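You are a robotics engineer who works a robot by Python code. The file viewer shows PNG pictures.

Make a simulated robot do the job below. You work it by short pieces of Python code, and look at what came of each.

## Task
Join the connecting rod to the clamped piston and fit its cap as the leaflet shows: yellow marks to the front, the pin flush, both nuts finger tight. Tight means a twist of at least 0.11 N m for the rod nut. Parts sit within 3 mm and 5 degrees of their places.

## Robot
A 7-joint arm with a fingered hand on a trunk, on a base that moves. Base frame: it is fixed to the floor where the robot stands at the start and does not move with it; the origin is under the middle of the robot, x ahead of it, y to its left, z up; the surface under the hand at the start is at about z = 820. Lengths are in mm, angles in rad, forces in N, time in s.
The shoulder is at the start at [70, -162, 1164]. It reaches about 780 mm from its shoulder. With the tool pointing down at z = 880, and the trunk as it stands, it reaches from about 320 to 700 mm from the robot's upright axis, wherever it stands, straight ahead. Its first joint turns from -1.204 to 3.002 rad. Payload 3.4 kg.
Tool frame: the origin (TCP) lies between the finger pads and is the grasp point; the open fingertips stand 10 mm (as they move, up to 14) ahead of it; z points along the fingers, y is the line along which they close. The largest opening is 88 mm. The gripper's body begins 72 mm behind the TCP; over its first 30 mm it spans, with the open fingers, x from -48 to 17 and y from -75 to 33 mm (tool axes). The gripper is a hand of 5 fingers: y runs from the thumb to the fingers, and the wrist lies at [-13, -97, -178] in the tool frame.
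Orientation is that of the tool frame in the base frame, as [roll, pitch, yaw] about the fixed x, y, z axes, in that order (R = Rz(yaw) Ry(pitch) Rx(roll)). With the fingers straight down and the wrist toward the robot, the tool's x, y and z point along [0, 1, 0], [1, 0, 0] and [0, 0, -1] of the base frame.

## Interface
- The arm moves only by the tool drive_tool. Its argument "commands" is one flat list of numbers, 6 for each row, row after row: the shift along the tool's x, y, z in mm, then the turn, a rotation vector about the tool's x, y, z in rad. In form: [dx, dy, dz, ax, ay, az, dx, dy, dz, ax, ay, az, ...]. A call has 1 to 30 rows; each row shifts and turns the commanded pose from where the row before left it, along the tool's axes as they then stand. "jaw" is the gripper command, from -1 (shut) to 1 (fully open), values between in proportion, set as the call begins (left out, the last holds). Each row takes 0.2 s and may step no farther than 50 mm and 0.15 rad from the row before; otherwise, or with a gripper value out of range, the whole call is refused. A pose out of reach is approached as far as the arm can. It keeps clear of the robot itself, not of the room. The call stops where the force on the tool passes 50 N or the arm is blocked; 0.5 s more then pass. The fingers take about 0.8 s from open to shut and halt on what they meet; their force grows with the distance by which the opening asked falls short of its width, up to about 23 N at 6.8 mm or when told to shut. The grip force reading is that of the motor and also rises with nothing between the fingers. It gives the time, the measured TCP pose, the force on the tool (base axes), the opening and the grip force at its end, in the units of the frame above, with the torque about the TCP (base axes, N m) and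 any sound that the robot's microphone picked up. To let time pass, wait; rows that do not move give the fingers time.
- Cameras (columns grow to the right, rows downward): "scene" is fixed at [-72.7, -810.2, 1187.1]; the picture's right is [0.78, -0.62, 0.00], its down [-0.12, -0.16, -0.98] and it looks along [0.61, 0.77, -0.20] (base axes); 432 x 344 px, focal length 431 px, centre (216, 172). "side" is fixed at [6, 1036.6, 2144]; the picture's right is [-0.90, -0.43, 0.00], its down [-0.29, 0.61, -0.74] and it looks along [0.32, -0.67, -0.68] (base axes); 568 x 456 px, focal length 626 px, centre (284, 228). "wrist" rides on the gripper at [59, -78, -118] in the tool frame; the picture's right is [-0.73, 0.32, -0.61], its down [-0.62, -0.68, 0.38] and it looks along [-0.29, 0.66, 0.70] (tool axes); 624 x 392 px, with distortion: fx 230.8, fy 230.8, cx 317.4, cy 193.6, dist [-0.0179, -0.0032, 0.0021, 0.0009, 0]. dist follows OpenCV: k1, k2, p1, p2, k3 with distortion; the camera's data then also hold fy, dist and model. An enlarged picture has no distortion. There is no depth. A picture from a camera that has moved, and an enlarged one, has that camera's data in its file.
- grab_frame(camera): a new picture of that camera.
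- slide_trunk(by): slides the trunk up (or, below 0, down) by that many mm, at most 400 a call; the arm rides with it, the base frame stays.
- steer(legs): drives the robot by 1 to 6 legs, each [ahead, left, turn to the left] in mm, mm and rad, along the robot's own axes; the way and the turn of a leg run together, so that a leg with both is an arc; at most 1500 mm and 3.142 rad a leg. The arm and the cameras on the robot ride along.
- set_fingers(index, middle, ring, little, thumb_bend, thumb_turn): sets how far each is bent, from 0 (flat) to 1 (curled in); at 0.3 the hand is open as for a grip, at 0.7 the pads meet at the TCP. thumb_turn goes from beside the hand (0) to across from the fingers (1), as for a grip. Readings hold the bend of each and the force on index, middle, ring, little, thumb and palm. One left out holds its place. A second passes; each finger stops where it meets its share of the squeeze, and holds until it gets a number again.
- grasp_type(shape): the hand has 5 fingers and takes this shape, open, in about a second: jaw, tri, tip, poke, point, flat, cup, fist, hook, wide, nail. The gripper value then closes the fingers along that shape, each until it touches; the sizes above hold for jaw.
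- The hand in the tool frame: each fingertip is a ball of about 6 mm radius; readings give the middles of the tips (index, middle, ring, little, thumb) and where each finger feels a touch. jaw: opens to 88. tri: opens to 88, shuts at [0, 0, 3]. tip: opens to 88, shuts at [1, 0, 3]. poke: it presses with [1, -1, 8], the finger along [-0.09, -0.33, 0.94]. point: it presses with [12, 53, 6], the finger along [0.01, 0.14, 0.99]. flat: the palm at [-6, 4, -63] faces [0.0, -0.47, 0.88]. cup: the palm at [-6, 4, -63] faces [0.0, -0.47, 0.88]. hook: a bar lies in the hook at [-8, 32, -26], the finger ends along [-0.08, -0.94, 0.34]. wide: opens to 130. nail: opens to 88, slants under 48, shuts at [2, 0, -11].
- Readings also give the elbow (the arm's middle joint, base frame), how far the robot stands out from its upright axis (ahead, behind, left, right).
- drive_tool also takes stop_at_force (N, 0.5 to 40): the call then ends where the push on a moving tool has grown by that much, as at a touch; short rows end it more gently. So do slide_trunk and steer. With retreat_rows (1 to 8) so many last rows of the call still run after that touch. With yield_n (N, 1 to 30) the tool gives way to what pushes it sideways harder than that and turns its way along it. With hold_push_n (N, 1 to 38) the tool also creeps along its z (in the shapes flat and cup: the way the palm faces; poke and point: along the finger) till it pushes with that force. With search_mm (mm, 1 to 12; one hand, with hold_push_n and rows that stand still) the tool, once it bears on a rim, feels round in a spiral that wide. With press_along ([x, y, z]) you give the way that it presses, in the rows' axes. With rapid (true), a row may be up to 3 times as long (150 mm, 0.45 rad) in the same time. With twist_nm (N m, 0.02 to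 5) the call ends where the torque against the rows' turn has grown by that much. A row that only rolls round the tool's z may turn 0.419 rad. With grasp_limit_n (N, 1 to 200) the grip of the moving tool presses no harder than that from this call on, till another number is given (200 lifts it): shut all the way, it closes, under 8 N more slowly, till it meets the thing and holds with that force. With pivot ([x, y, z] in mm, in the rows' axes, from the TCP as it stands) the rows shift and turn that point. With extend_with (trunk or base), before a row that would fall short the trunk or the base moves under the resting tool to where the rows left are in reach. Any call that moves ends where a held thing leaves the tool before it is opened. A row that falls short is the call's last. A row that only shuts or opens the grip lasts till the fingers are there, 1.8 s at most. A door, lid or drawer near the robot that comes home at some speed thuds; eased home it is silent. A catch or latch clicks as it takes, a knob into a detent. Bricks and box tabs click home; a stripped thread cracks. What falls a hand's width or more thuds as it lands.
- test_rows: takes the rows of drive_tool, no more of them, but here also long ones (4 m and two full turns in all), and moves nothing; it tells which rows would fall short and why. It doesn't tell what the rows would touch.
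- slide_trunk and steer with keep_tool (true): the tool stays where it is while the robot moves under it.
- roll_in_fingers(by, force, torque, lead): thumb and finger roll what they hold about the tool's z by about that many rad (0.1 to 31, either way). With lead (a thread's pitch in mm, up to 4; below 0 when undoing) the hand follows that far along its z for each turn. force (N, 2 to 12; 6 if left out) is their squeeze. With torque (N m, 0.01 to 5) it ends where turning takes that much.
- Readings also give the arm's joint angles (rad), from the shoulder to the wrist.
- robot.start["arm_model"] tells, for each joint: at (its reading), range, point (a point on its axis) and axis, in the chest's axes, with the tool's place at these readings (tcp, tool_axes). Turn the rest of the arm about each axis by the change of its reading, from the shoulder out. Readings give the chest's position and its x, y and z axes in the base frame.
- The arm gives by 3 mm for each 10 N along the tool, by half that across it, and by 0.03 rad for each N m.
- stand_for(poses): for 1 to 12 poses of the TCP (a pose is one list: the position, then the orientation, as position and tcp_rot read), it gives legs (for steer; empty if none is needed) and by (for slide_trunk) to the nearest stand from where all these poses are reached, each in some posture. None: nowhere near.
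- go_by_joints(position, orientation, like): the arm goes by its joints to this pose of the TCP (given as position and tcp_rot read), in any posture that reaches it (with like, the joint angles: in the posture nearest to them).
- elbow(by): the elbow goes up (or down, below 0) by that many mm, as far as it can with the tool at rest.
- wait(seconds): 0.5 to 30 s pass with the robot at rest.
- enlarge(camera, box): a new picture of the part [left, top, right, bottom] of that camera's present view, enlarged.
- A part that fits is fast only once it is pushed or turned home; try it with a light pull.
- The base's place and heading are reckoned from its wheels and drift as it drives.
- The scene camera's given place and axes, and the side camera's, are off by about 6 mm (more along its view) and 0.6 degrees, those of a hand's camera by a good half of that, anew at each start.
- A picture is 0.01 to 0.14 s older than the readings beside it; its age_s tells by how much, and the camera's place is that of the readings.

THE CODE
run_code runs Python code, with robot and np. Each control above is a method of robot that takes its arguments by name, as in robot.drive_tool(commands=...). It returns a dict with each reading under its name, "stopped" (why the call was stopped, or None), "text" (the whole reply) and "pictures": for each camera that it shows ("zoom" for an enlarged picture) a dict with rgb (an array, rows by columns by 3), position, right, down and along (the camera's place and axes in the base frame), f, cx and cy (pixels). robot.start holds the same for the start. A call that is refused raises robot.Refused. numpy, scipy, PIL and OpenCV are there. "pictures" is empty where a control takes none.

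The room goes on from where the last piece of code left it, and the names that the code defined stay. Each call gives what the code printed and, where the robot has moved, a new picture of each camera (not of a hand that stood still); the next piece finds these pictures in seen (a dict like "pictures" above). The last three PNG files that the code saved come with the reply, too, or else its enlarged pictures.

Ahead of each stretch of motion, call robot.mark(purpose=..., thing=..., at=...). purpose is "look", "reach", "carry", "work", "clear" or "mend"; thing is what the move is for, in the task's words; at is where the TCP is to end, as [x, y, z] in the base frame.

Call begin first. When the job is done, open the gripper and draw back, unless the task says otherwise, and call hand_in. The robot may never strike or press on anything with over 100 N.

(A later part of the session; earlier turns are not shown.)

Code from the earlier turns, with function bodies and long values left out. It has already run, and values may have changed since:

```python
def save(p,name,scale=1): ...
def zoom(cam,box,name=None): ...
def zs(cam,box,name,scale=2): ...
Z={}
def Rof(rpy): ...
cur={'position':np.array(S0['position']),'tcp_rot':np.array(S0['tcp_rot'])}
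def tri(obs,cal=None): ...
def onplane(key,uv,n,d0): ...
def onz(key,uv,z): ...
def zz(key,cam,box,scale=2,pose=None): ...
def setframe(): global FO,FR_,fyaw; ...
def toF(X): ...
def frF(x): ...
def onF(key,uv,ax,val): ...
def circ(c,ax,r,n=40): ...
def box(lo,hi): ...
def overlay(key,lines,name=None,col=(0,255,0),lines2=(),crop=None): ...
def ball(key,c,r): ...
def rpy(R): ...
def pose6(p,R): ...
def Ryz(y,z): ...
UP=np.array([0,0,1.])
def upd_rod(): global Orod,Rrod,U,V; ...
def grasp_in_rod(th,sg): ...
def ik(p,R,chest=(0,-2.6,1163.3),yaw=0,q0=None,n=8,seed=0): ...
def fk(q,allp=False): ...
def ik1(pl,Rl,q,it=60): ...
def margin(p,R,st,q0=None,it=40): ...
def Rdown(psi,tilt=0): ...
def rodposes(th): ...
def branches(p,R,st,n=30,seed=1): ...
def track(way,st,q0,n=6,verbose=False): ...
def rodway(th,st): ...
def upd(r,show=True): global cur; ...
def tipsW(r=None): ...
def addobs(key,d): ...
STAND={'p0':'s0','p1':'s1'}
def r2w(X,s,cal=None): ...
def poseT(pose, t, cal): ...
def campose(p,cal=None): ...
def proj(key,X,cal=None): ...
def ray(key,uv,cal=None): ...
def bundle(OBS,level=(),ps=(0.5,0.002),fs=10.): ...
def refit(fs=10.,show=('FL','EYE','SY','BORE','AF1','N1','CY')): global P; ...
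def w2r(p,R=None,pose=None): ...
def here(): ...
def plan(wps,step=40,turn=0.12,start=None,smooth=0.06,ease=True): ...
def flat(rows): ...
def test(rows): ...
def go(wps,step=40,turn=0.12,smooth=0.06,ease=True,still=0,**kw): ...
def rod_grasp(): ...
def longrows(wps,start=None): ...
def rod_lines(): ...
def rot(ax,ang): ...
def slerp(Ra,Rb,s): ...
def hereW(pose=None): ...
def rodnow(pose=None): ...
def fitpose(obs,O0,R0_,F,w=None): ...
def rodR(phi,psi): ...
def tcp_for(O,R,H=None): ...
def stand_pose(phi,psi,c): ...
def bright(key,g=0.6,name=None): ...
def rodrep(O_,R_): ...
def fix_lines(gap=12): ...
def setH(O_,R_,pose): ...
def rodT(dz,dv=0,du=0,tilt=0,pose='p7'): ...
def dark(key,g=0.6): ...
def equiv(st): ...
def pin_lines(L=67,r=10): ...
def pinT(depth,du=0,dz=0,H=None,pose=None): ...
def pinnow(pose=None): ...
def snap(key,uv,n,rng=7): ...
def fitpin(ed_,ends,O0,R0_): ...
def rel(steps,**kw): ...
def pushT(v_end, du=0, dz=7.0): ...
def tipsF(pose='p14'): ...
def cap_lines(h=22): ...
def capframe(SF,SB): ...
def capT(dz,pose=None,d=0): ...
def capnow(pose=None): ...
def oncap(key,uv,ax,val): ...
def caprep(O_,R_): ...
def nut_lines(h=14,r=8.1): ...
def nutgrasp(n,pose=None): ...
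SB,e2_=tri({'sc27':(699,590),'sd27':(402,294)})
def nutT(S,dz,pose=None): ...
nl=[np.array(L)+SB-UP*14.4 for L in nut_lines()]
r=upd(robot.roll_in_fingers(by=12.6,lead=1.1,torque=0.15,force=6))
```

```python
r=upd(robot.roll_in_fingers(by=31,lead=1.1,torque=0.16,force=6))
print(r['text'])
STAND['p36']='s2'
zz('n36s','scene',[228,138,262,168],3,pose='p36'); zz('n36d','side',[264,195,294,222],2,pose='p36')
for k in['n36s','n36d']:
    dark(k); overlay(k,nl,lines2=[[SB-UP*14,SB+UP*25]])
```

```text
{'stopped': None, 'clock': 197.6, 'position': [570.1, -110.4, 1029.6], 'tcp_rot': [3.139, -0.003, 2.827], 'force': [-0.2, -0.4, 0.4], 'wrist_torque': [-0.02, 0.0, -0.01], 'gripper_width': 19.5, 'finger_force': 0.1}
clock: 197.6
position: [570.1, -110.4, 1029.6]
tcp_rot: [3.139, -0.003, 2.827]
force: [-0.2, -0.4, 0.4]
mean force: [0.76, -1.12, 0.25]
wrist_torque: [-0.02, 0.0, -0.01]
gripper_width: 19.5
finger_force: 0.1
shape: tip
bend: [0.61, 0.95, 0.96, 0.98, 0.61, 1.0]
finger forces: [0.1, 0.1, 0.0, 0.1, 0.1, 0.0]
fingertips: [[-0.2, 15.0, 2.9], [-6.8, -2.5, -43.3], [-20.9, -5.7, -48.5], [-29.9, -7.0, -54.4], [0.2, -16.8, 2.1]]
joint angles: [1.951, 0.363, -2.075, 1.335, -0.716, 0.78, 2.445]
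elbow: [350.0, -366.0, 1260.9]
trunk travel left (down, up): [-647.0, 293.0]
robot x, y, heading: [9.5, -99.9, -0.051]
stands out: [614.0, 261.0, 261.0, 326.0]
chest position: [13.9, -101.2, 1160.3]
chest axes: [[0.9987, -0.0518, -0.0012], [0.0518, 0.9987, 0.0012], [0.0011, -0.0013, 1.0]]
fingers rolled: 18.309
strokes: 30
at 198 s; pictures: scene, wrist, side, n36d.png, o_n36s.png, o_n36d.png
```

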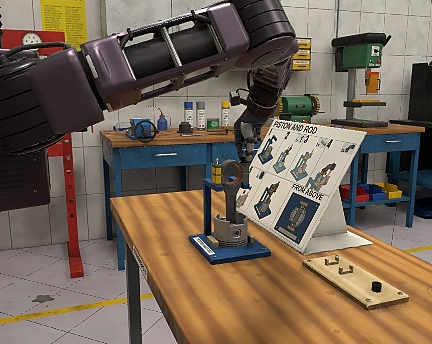

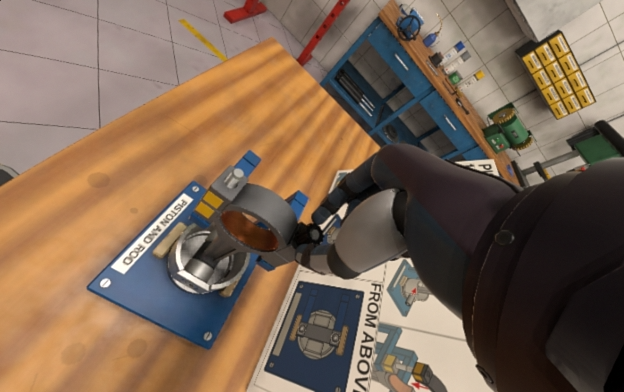

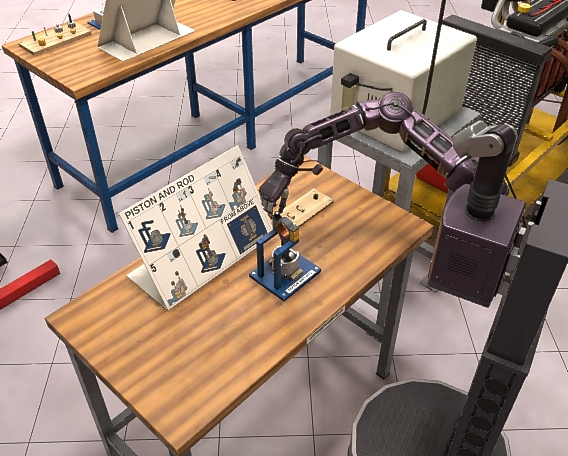

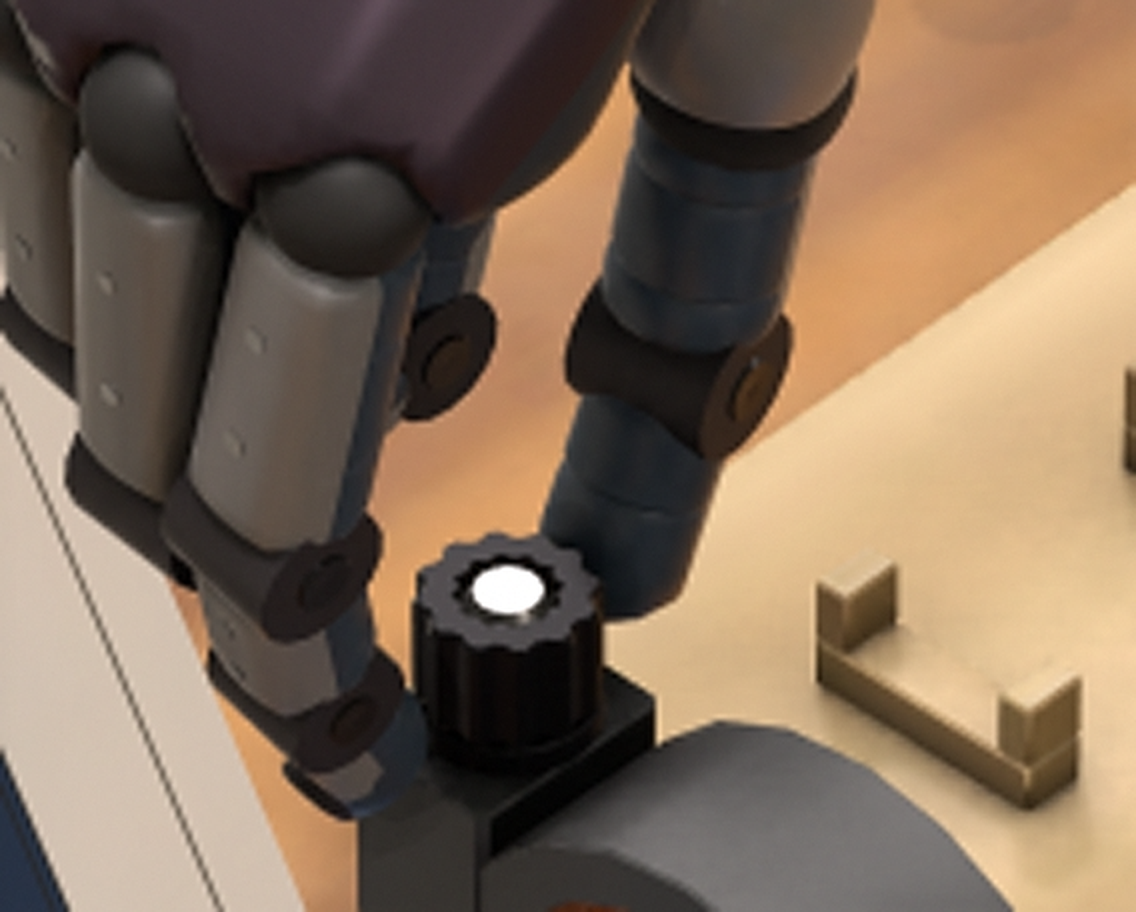

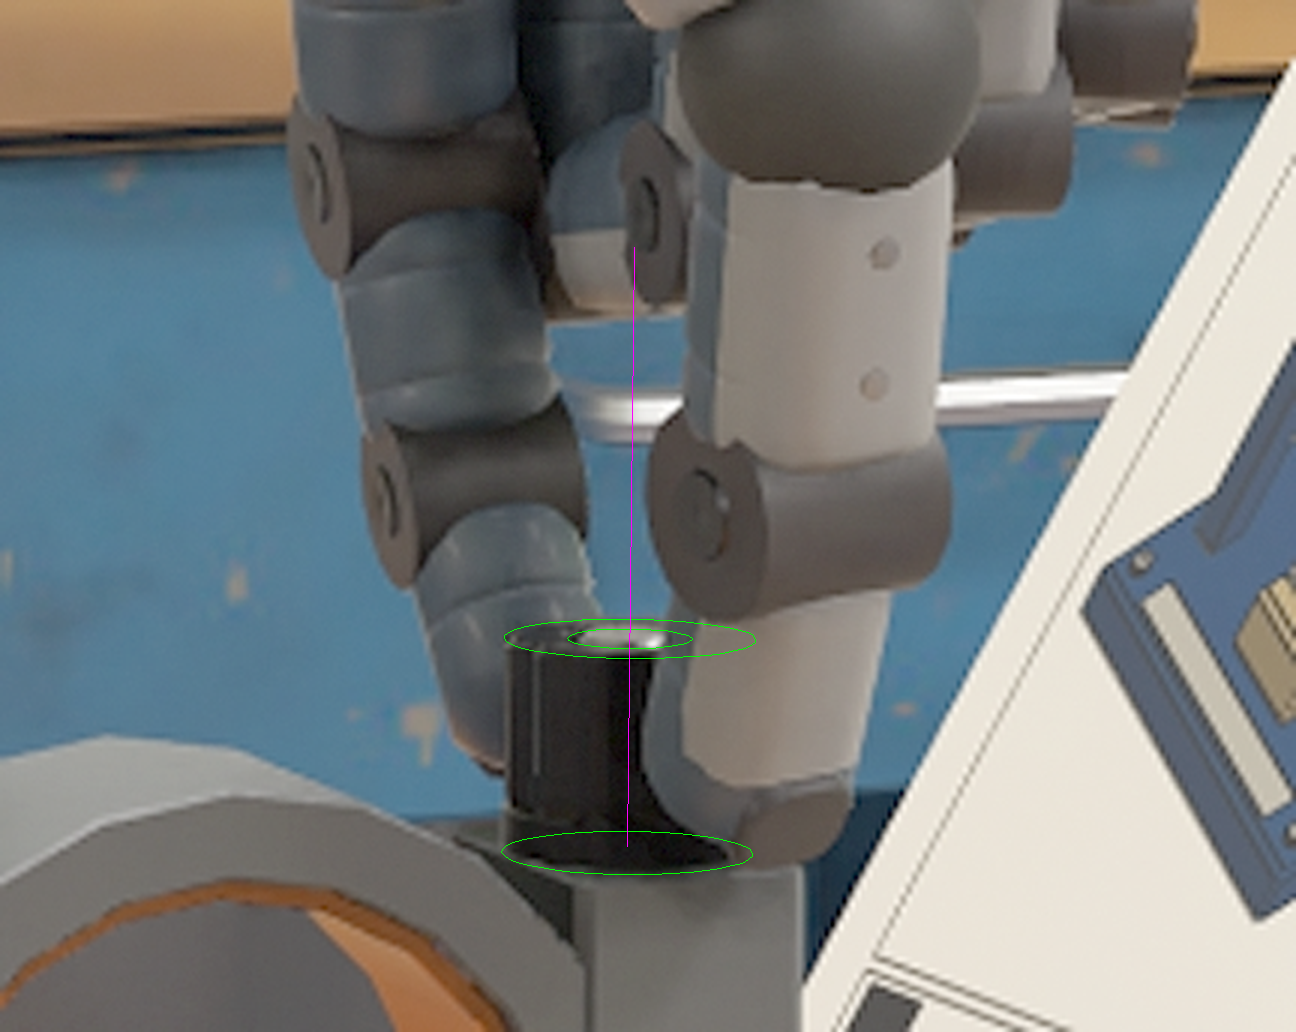

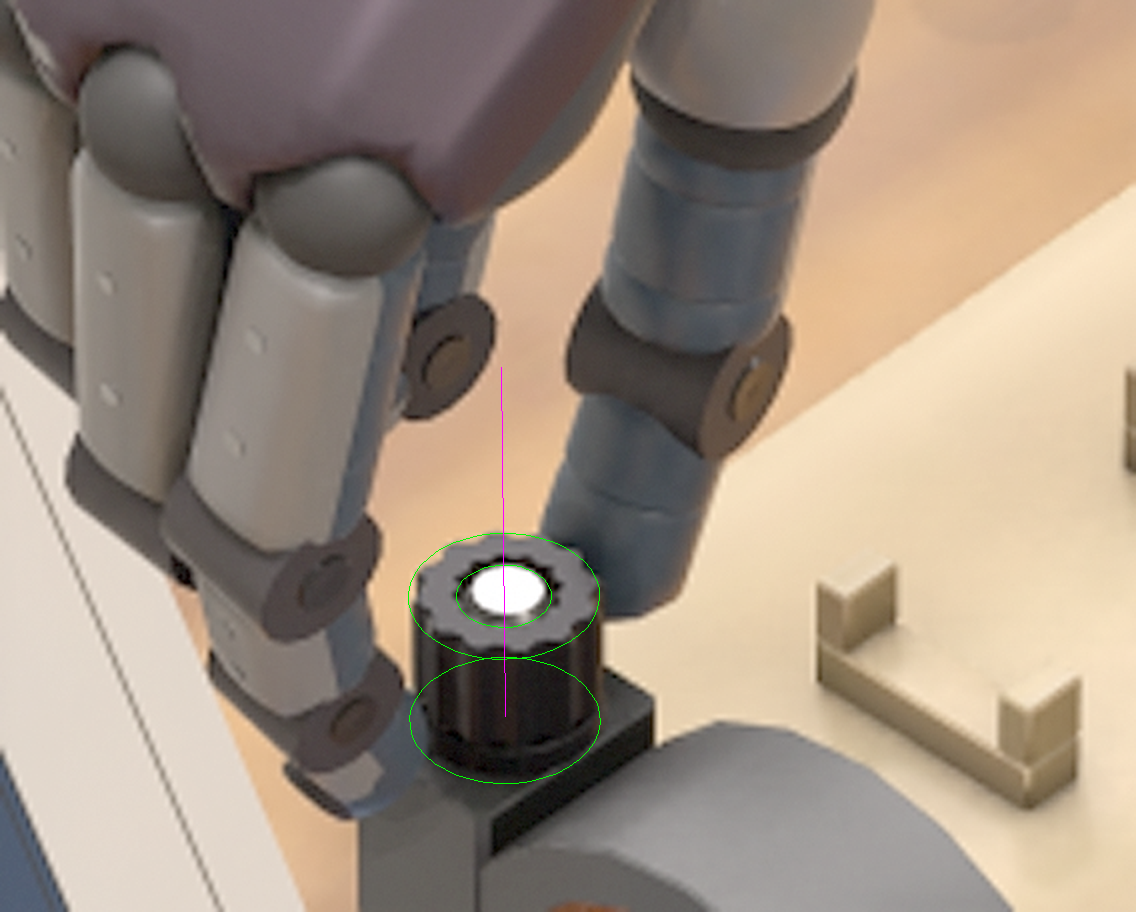

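```python
r=upd(robot.roll_in_fingers(by=6.3,lead=0.8,torque=0.16,force=8))
print(r['text'])
STAND['p37']='s2'
zz('n37s','scene',[228,138,262,168],3,pose='p37'); zz('n37d','side',[264,195,294,222],2,pose='p37')
for k in['n37s','n37d']:
    dark(k); overlay(k,nl,lines2=[[SB-UP*14,SB+UP*25]])
```

```text
{'stopped': None, 'clock': 259.5, 'position': [570.5, -110.4, 1029.8], 'tcp_rot': [3.138, -0.013, 2.659], 'force': [0.3, -1.8, -1.0], 'wrist_torque': [0.0, -0.02, -0.02], 'gripper_width': 17.4, 'finger_force': 0.0}
clock: 259.5
position: [570.5, -110.4, 1029.8]
tcp_rot: [3.138, -0.013, 2.659]
force: [0.3, -1.8, -1.0]
mean force: [0.55, -0.8, -0.26]
wrist_torque: [0.0, -0.02, -0.02]
gripper_width: 17.4
finger_force: 0.0
shape: tip
bend: [0.61, 0.95, 0.96, 0.98, 0.62, 1.0]
finger forces: [0.0, 0.0, 0.0, 0.0, 1.3, 0.1]
fingertips: [[0.7, 14.1, 3.5], [-6.2, -2.9, -41.8], [-20.9, -5.7, -48.5], [-31.0, -5.8, -54.1], [-0.2, -16.3, 3.6]]
touch: [-, -, -, -, [0.0, -11.7, 3.0]]
joint angles: [1.99, 0.377, -2.107, 1.421, -0.841, 0.679, 2.717]
elbow: [344.2, -370.6, 1267.9]
trunk travel left (down, up): [-647.0, 293.0]
robot x, y, heading: [9.6, -99.9, -0.051]
stands out: [615.0, 261.0, 261.0, 330.0]
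chest position: [13.9, -101.5, 1160.3]
chest axes: [[0.9987, -0.0519, -0.0011], [0.0519, 0.9987, 0.0015], [0.0011, -0.0016, 1.0]]
fingers rolled: 5.096
strokes: 10
at 260 s; pictures: scene, wrist, side, n37d.png, o_n37s.png, o_n37d.png
```

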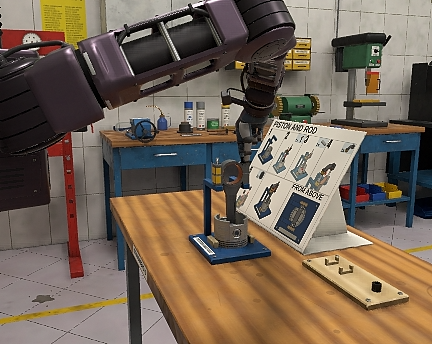

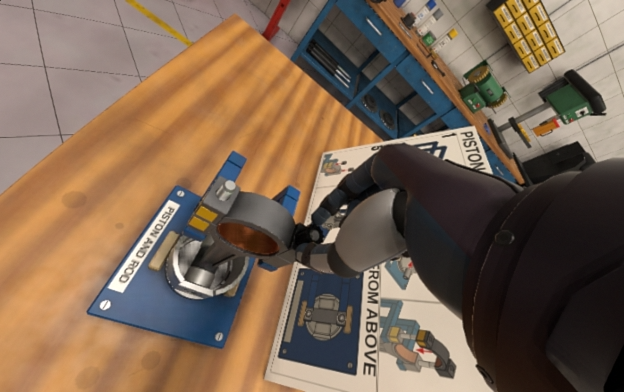

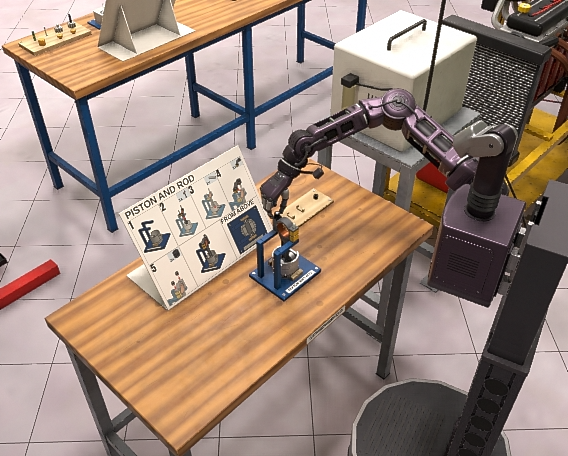

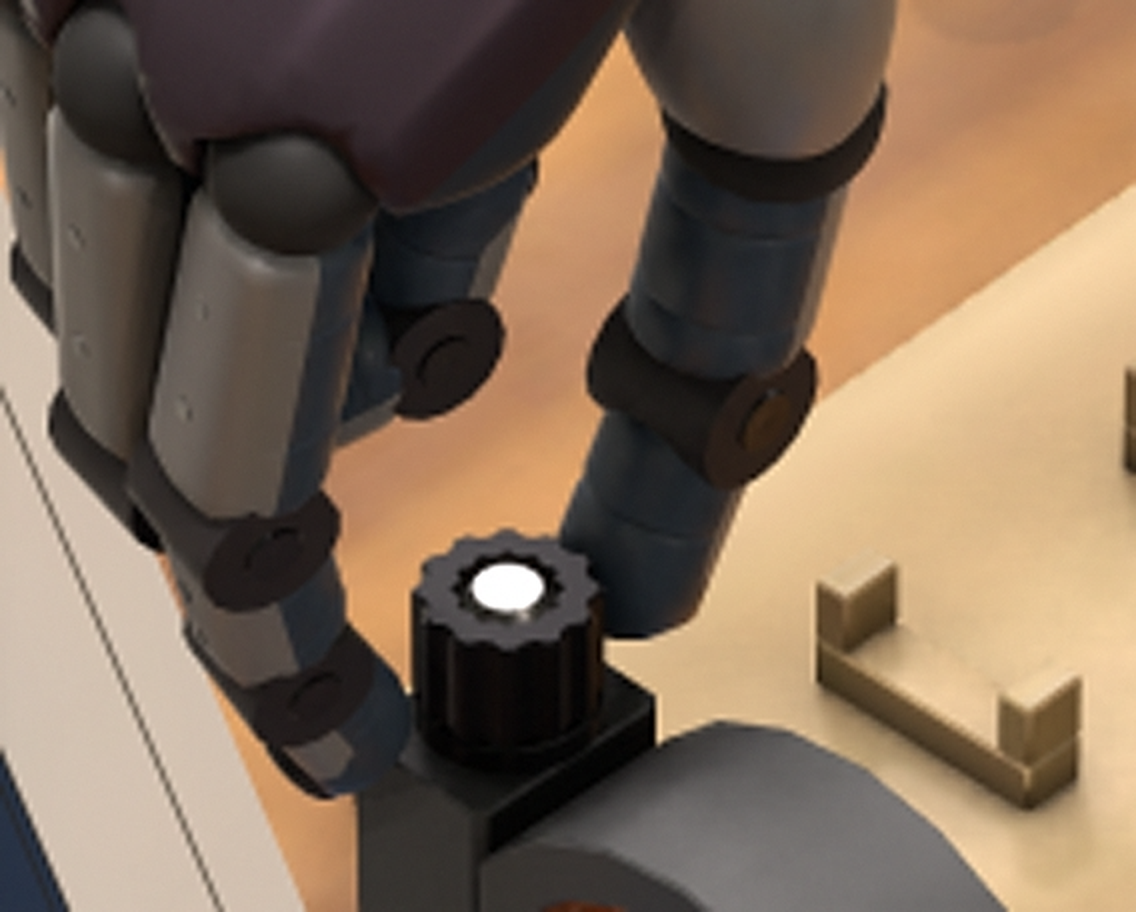

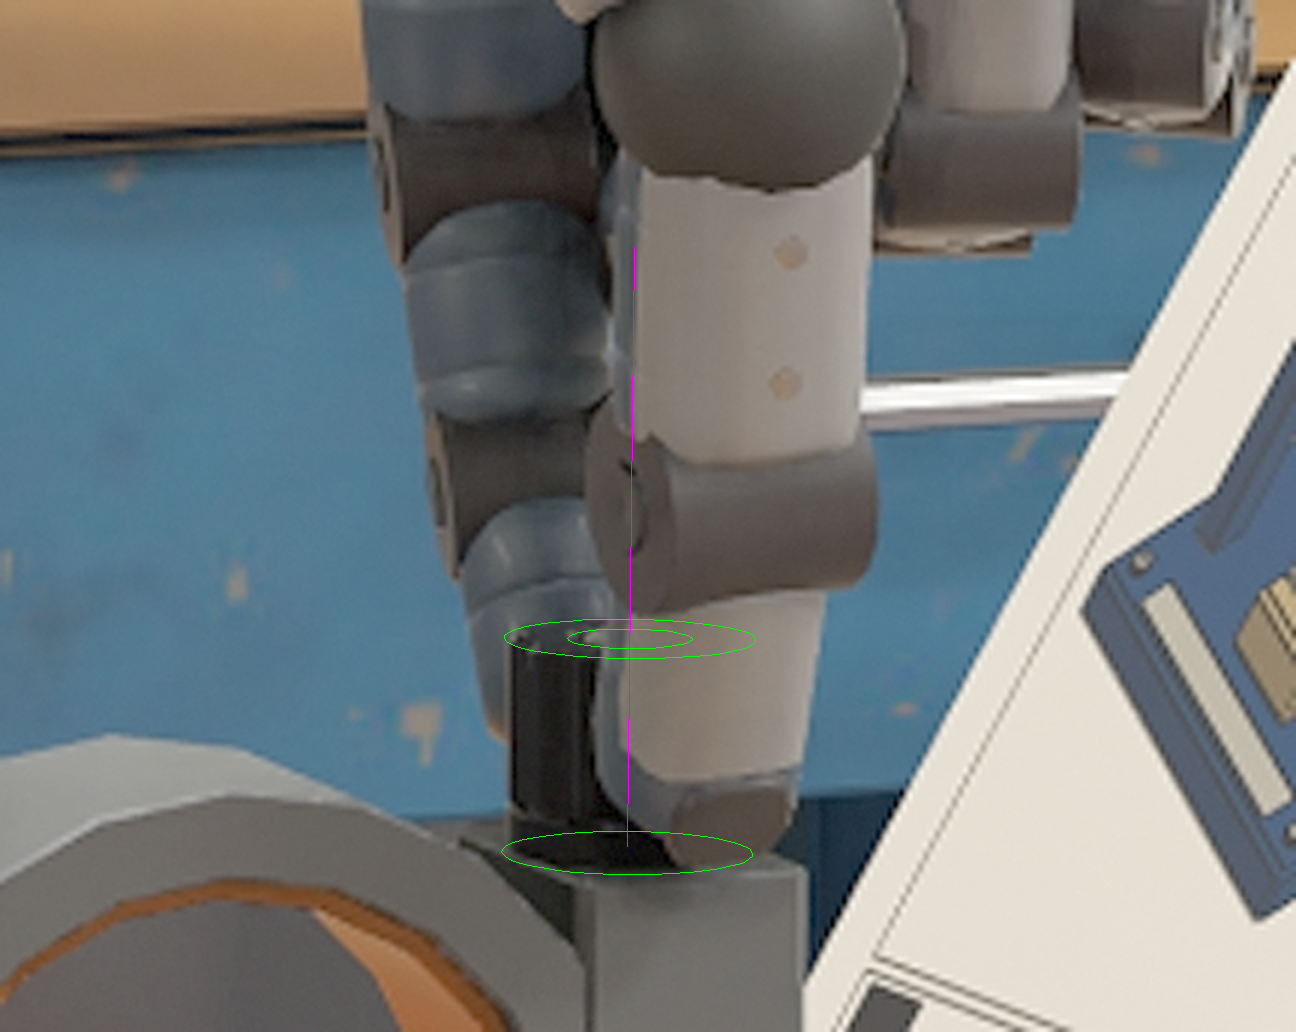

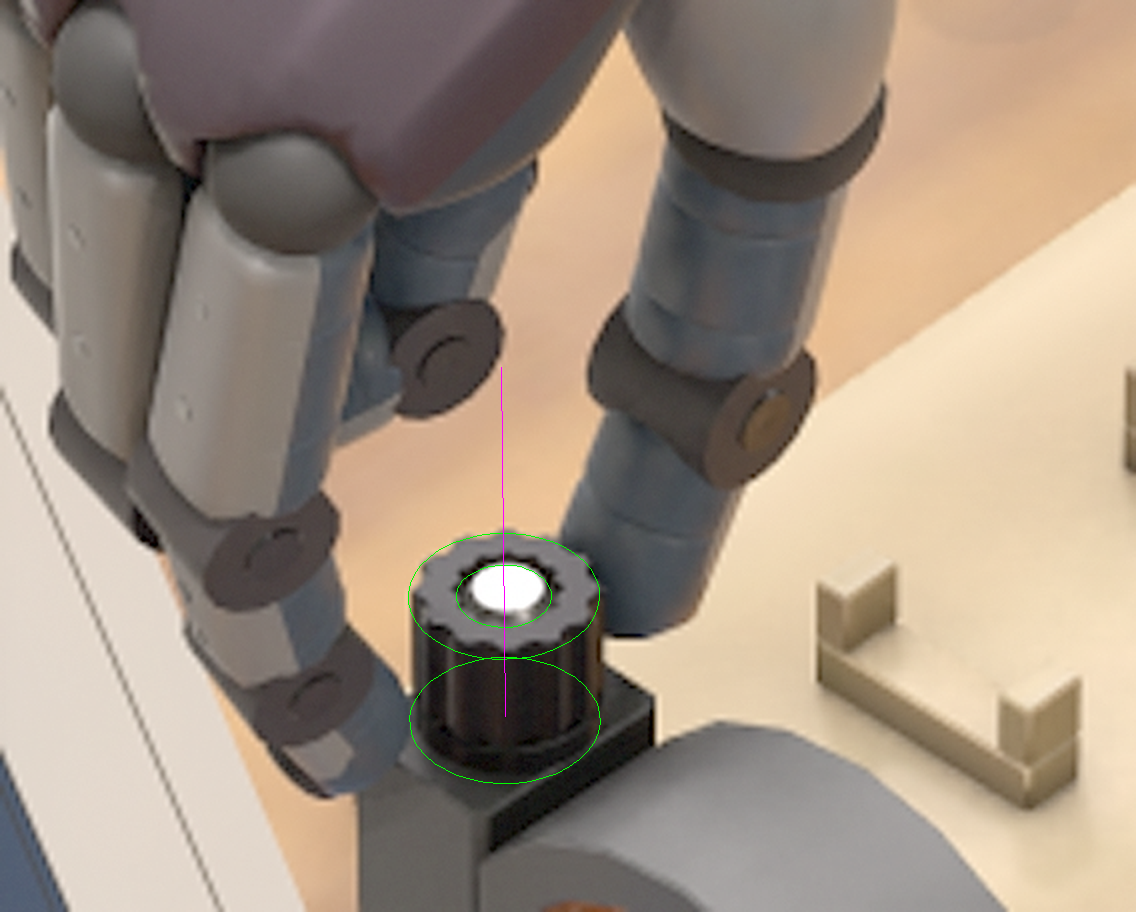

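```python
for k,v in r.items():
    if k not in('pictures','text'): print(k,':',v)
print(robot.roll_in_fingers.__doc__)
save(Z['n36d'],'a.png',2); save(Z['n37d'],'b.png',2)
zz('n37w','wrist',[285,210,335,260],2,pose='p37'); dark('n37w',0.5); save(Z['n37w'],'n37w.png',2)
```

```text
stopped : None
clock : 259.5
position : [570.5, -110.4, 1029.8]
tcp_rot : [3.138, -0.013, 2.659]
force : [0.3, -1.8, -1.0]
mean force : [0.55, -0.8, -0.26]
wrist_torque : [0.0, -0.02, -0.02]
gripper_width : 17.4
finger_force : 0.0
shape : tip
bend : [0.61, 0.95, 0.96, 0.98, 0.62, 1.0]
finger forces : [0.0, 0.0, 0.0, 0.0, 1.3, 0.1]
fingertips : [[0.7, 14.1, 3.5], [-6.2, -2.9, -41.8], [-20.9, -5.7, -48.5], [-31.0, -5.8, -54.1], [-0.2, -16.3, 3.6]]
touch : [None, None, None, None, [0.0, -11.7, 3.0]]
joint angles : [1.99, 0.377, -2.107, 1.421, -0.841, 0.679, 2.717]
elbow : [344.2, -370.6, 1267.9]
trunk travel left (down, up) : [-647.0, 293.0]
robot x, y, heading : [9.6, -99.9, -0.051]
stands out : [615.0, 261.0, 261.0, 330.0]
chest position : [13.9, -101.5, 1160.3]
chest axes : [[0.9987, -0.0519, -0.0011], [0.0519, 0.9987, 0.0015], [0.0011, -0.0016, 1.0]]
fingers rolled : 5.096
strokes : 10
None
at 260 s; pictures: a.png, b.png, n37w.png
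```

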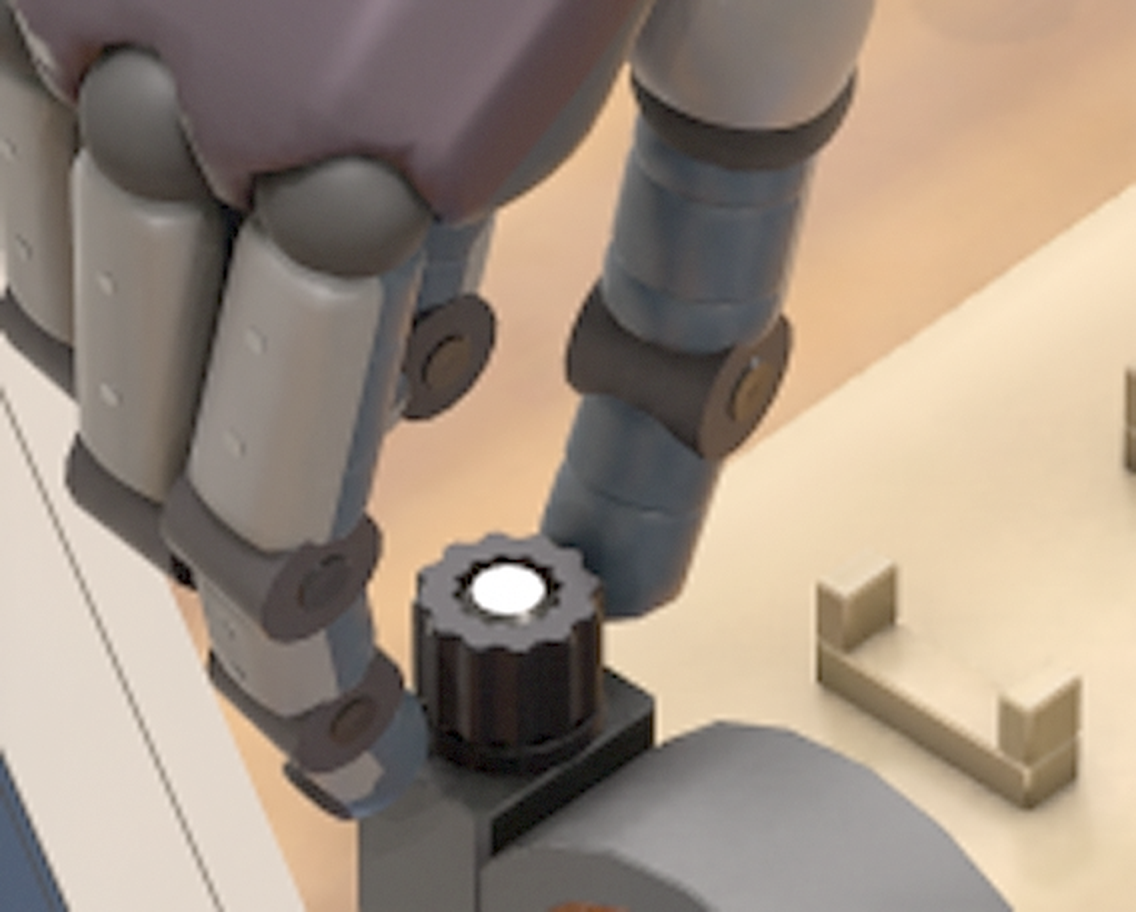

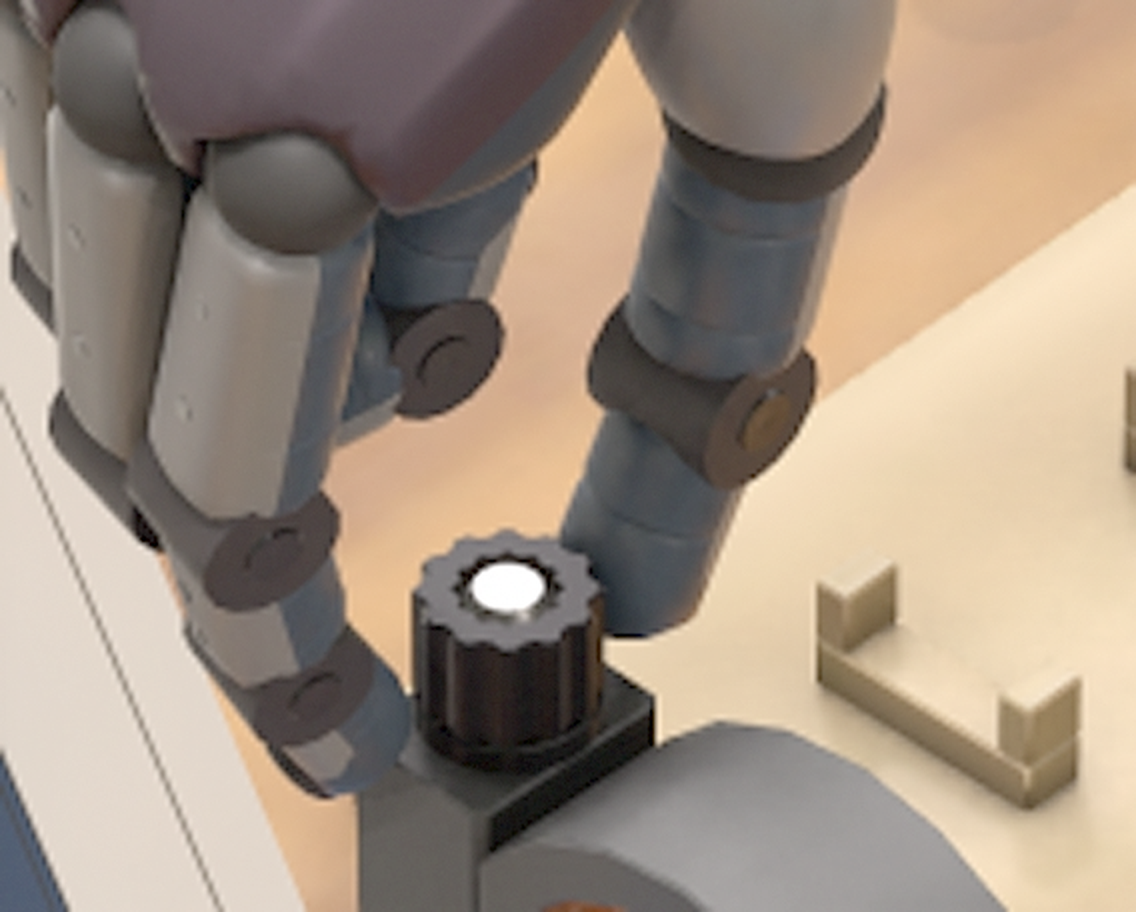

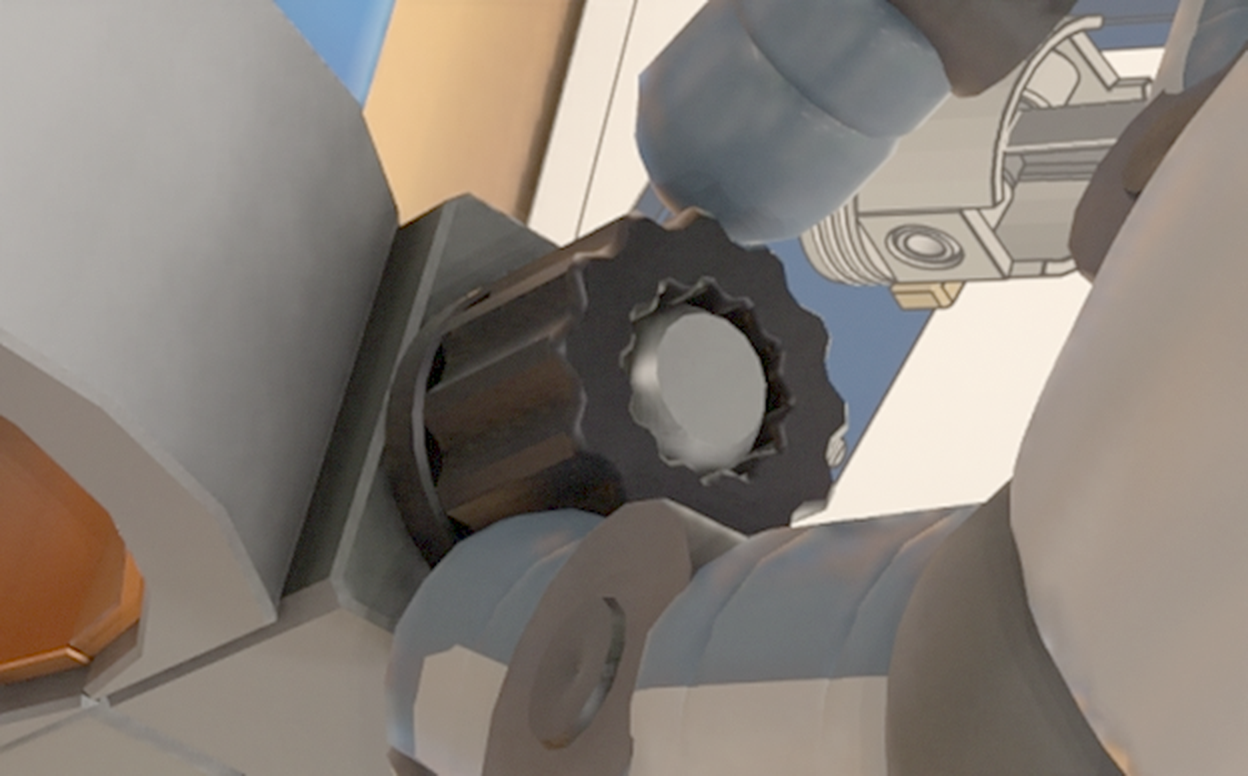

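```python
r=upd(robot.drive_tool(commands=[0,0,0,0,0,0]*3,jaw=-1,grasp_limit_n=200))
print(r['text'])
```

```text
{'stopped': None, 'clock': 261.3, 'position': [570.6, -109.5, 1029.2], 'tcp_rot': [3.138, -0.013, 2.659], 'force': [0.4, 0.4, -0.1], 'wrist_torque': [0.03, -0.01, 0.01], 'gripper_width': 7.1, 'finger_force': 22.6}
clock: 261.3
position: [570.6, -109.5, 1029.2]
tcp_rot: [3.138, -0.013, 2.659]
force: [0.4, 0.4, -0.1]
mean force: [0.12, -0.36, -0.02]
wrist_torque: [0.03, -0.01, 0.01]
gripper_width: 7.1
finger_force: 22.6
shape: tip
bend: [0.69, 0.99, 1.0, 1.0, 0.62, 1.0]
finger forces: [22.1, 0.0, 0.0, 0.0, 22.4, 0.1]
fingertips: [[0.8, 6.8, 3.2], [-7.6, -3.4, -46.0], [-20.3, -5.7, -52.6], [-31.1, -5.4, -58.3], [-1.2, -15.5, 1.4]]
touch: [[1.8, 4.9, 3.1], -, -, -, [-0.3, -10.6, 1.2]]
joint angles: [1.99, 0.377, -2.108, 1.422, -0.841, 0.675, 2.719]
elbow: [344.2, -370.6, 1267.9]
joints allow a turn about the tool's z of: [0.349, -0.698]
trunk travel left (down, up): [-647.0, 293.0]
robot x, y, heading: [9.6, -99.9, -0.051]
stands out: [615.0, 261.0, 261.0, 330.0]
chest position: [14.2, -101.2, 1160.3]
chest axes: [[0.9987, -0.0519, -0.0014], [0.0519, 0.9987, 0.0012], [0.0013, -0.0013, 1.0]]
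at 261 s; pictures: scene, wrist, side
```

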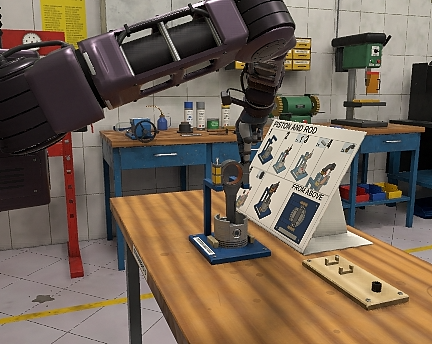

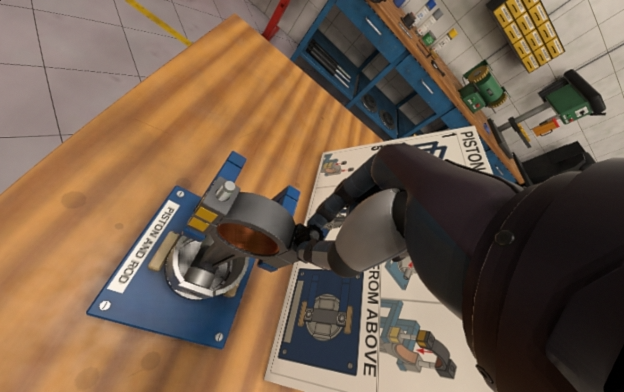

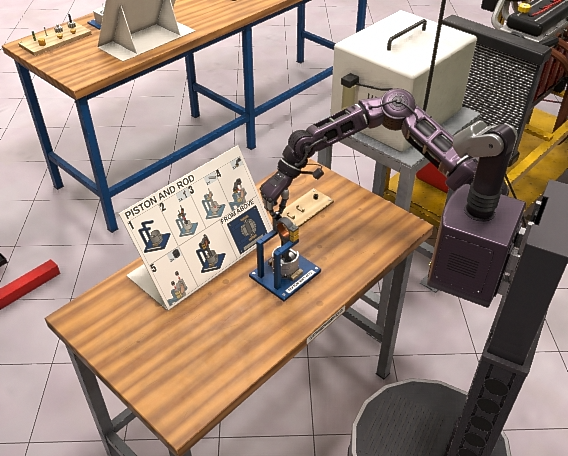

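```python
r=upd(robot.drive_tool(commands=[0,0,0,0,0,0.02]*15,twist_nm=0.16,pivot=[0.5,-2.8,0]))
print(r['text'])
STAND['p38']='s2'
zz('n38d','side',[264,195,294,222],2,pose='p38'); dark('n38d'); save(Z['n38d'],'n38d.png',2)
zz('n38w','wrist',[285,210,335,260],2,pose='p38'); dark('n38w',0.5); save(Z['n38w'],'n38w.png',2)
```

```text
{'stopped': None, 'clock': 265.6, 'position': [572.1, -112.3, 1029.4], 'tcp_rot': [3.135, -0.012, 2.362], 'force': [-0.4, -0.2, 0.3], 'wrist_torque': [0.0, -0.04, 0.11], 'gripper_width': 6.7, 'finger_force': 23.3}
clock: 265.6
position: [572.1, -112.3, 1029.4]
tcp_rot: [3.135, -0.012, 2.362]
force: [-0.4, -0.2, 0.3]
wrist_torque: [0.0, -0.04, 0.11]
gripper_width: 6.7
finger_force: 23.3
shape: tip
bend: [0.68, 1.0, 1.0, 1.0, 0.62, 1.0]
finger forces: [24.0, 0.0, 0.1, 0.0, 23.9, 0.1]
fingertips: [[0.8, 6.8, 3.2], [-6.3, -1.9, -49.4], [-21.5, -4.1, -54.3], [-30.4, -3.9, -58.5], [0.4, -14.5, 2.3]]
touch: [[0.5, 5.3, 3.3], -, -, -, [0.9, -11.2, 1.9]]
joint angles: [2.217, 0.236, -2.457, 1.557, -0.707, 0.374, 3.025]
elbow: [326.5, -332.7, 1328.1]
joints allow a turn about the tool's z of: [0.0, -1.047]
trunk travel left (down, up): [-647.0, 293.0]
robot x, y, heading: [9.6, -99.9, -0.051]
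stands out: [612.0, 261.0, 261.0, 289.0]
chest position: [14.2, -101.1, 1160.3]
chest axes: [[0.9987, -0.0519, -0.0014], [0.0519, 0.9987, 0.0012], [0.0013, -0.0012, 1.0]]
at 266 s; pictures: scene, wrist, side, n38d.png, n38w.png
```

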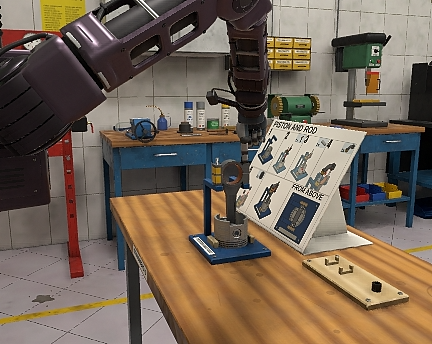

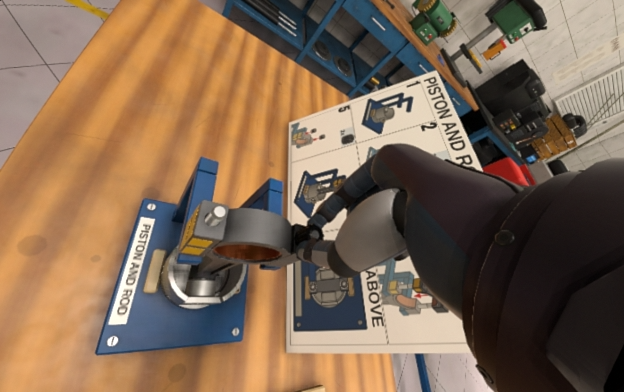

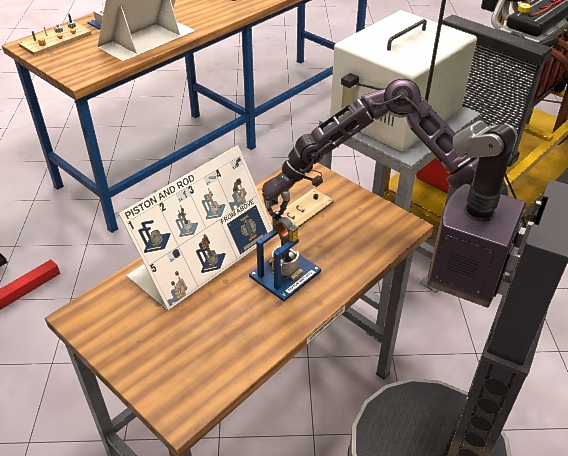

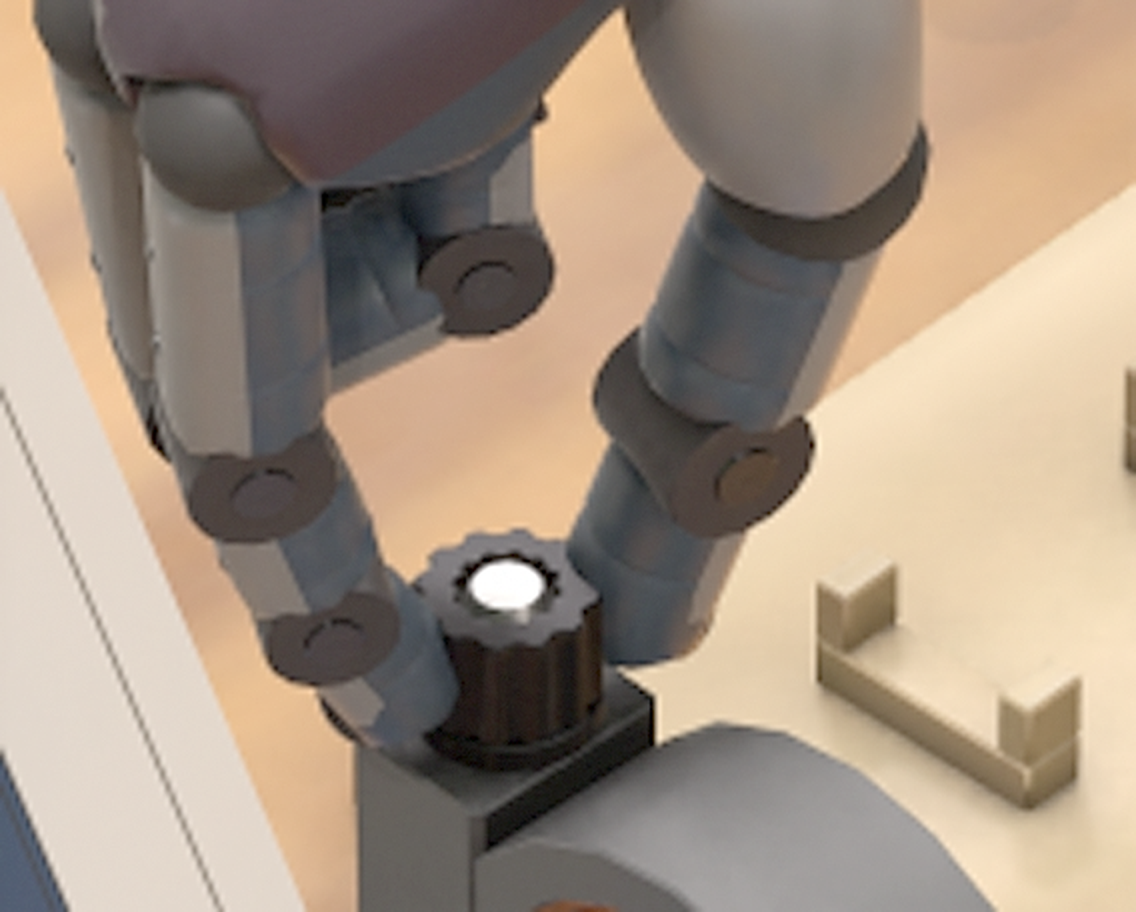

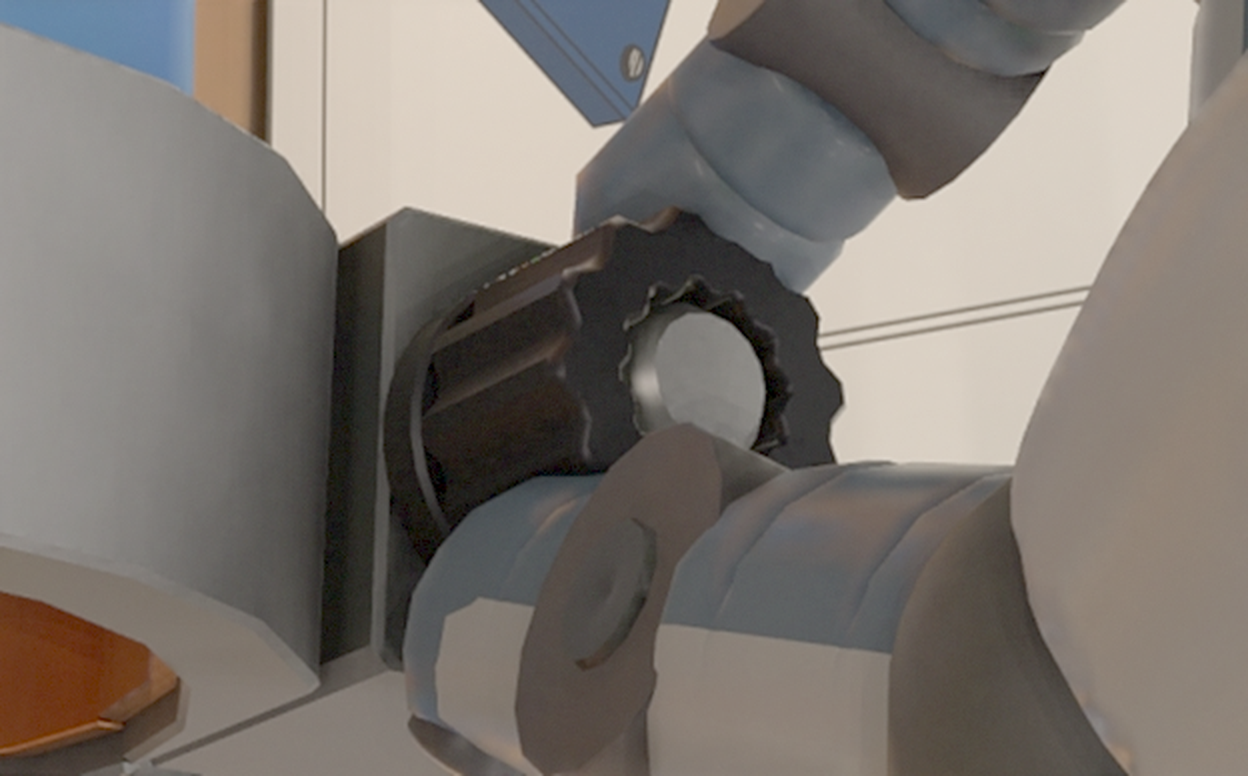

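```python
piv=[0.5,-2.8,0]
r=upd(robot.drive_tool(commands=[0,0,0,0,0,0]*2+[0,0,0,0,0,-0.06]+[0,0,0,0,0,-0.13]*4+[0,0,0,0,0,-0.06],jaw=-0.47,pivot=piv))
print(cur['joint angles'],cur['finger forces'],cur['fingertips'])
STAND['p39']='s2'
zz('n39d','side',[264,195,294,222],2,pose='p39'); dark('n39d'); save(Z['n39d'],'n39d.png',2)
zz('n39s','scene',[228,138,262,168],3,pose='p39'); dark('n39s'); save(Z['n39s'],'n39s.png',3)
zz('n39w','wrist',[285,210,335,260],2,pose='p39'); dark('n39w',0.5); save(Z['n39w'],'n39w.png',2)
```

```text
{'stopped': None, 'clock': 268.3, 'position': [571.0, -109.2, 1029.6], 'tcp_rot': [3.128, -0.008, 3.001], 'force': [0.5, -0.3, -0.6], 'wrist_torque': [0.01, -0.01, 0.0], 'gripper_width': 23.0, 'finger_force': 0.1}
[1.895, 0.344, -2.011, 1.223, -0.639, 0.927, 2.215] [0.0, 0.0, 0.0, 0.1, 0.1, 0.0] [[-0.5, 18.4, 4.6], [-6.9, -3.7, -40.3], [-21.2, -5.8, -47.0], [-29.7, -7.4, -52.4], [0.1, -18.1, 1.4]]
at 268 s; pictures: scene, wrist, side, n39d.png, n39s.png, n39w.png
```

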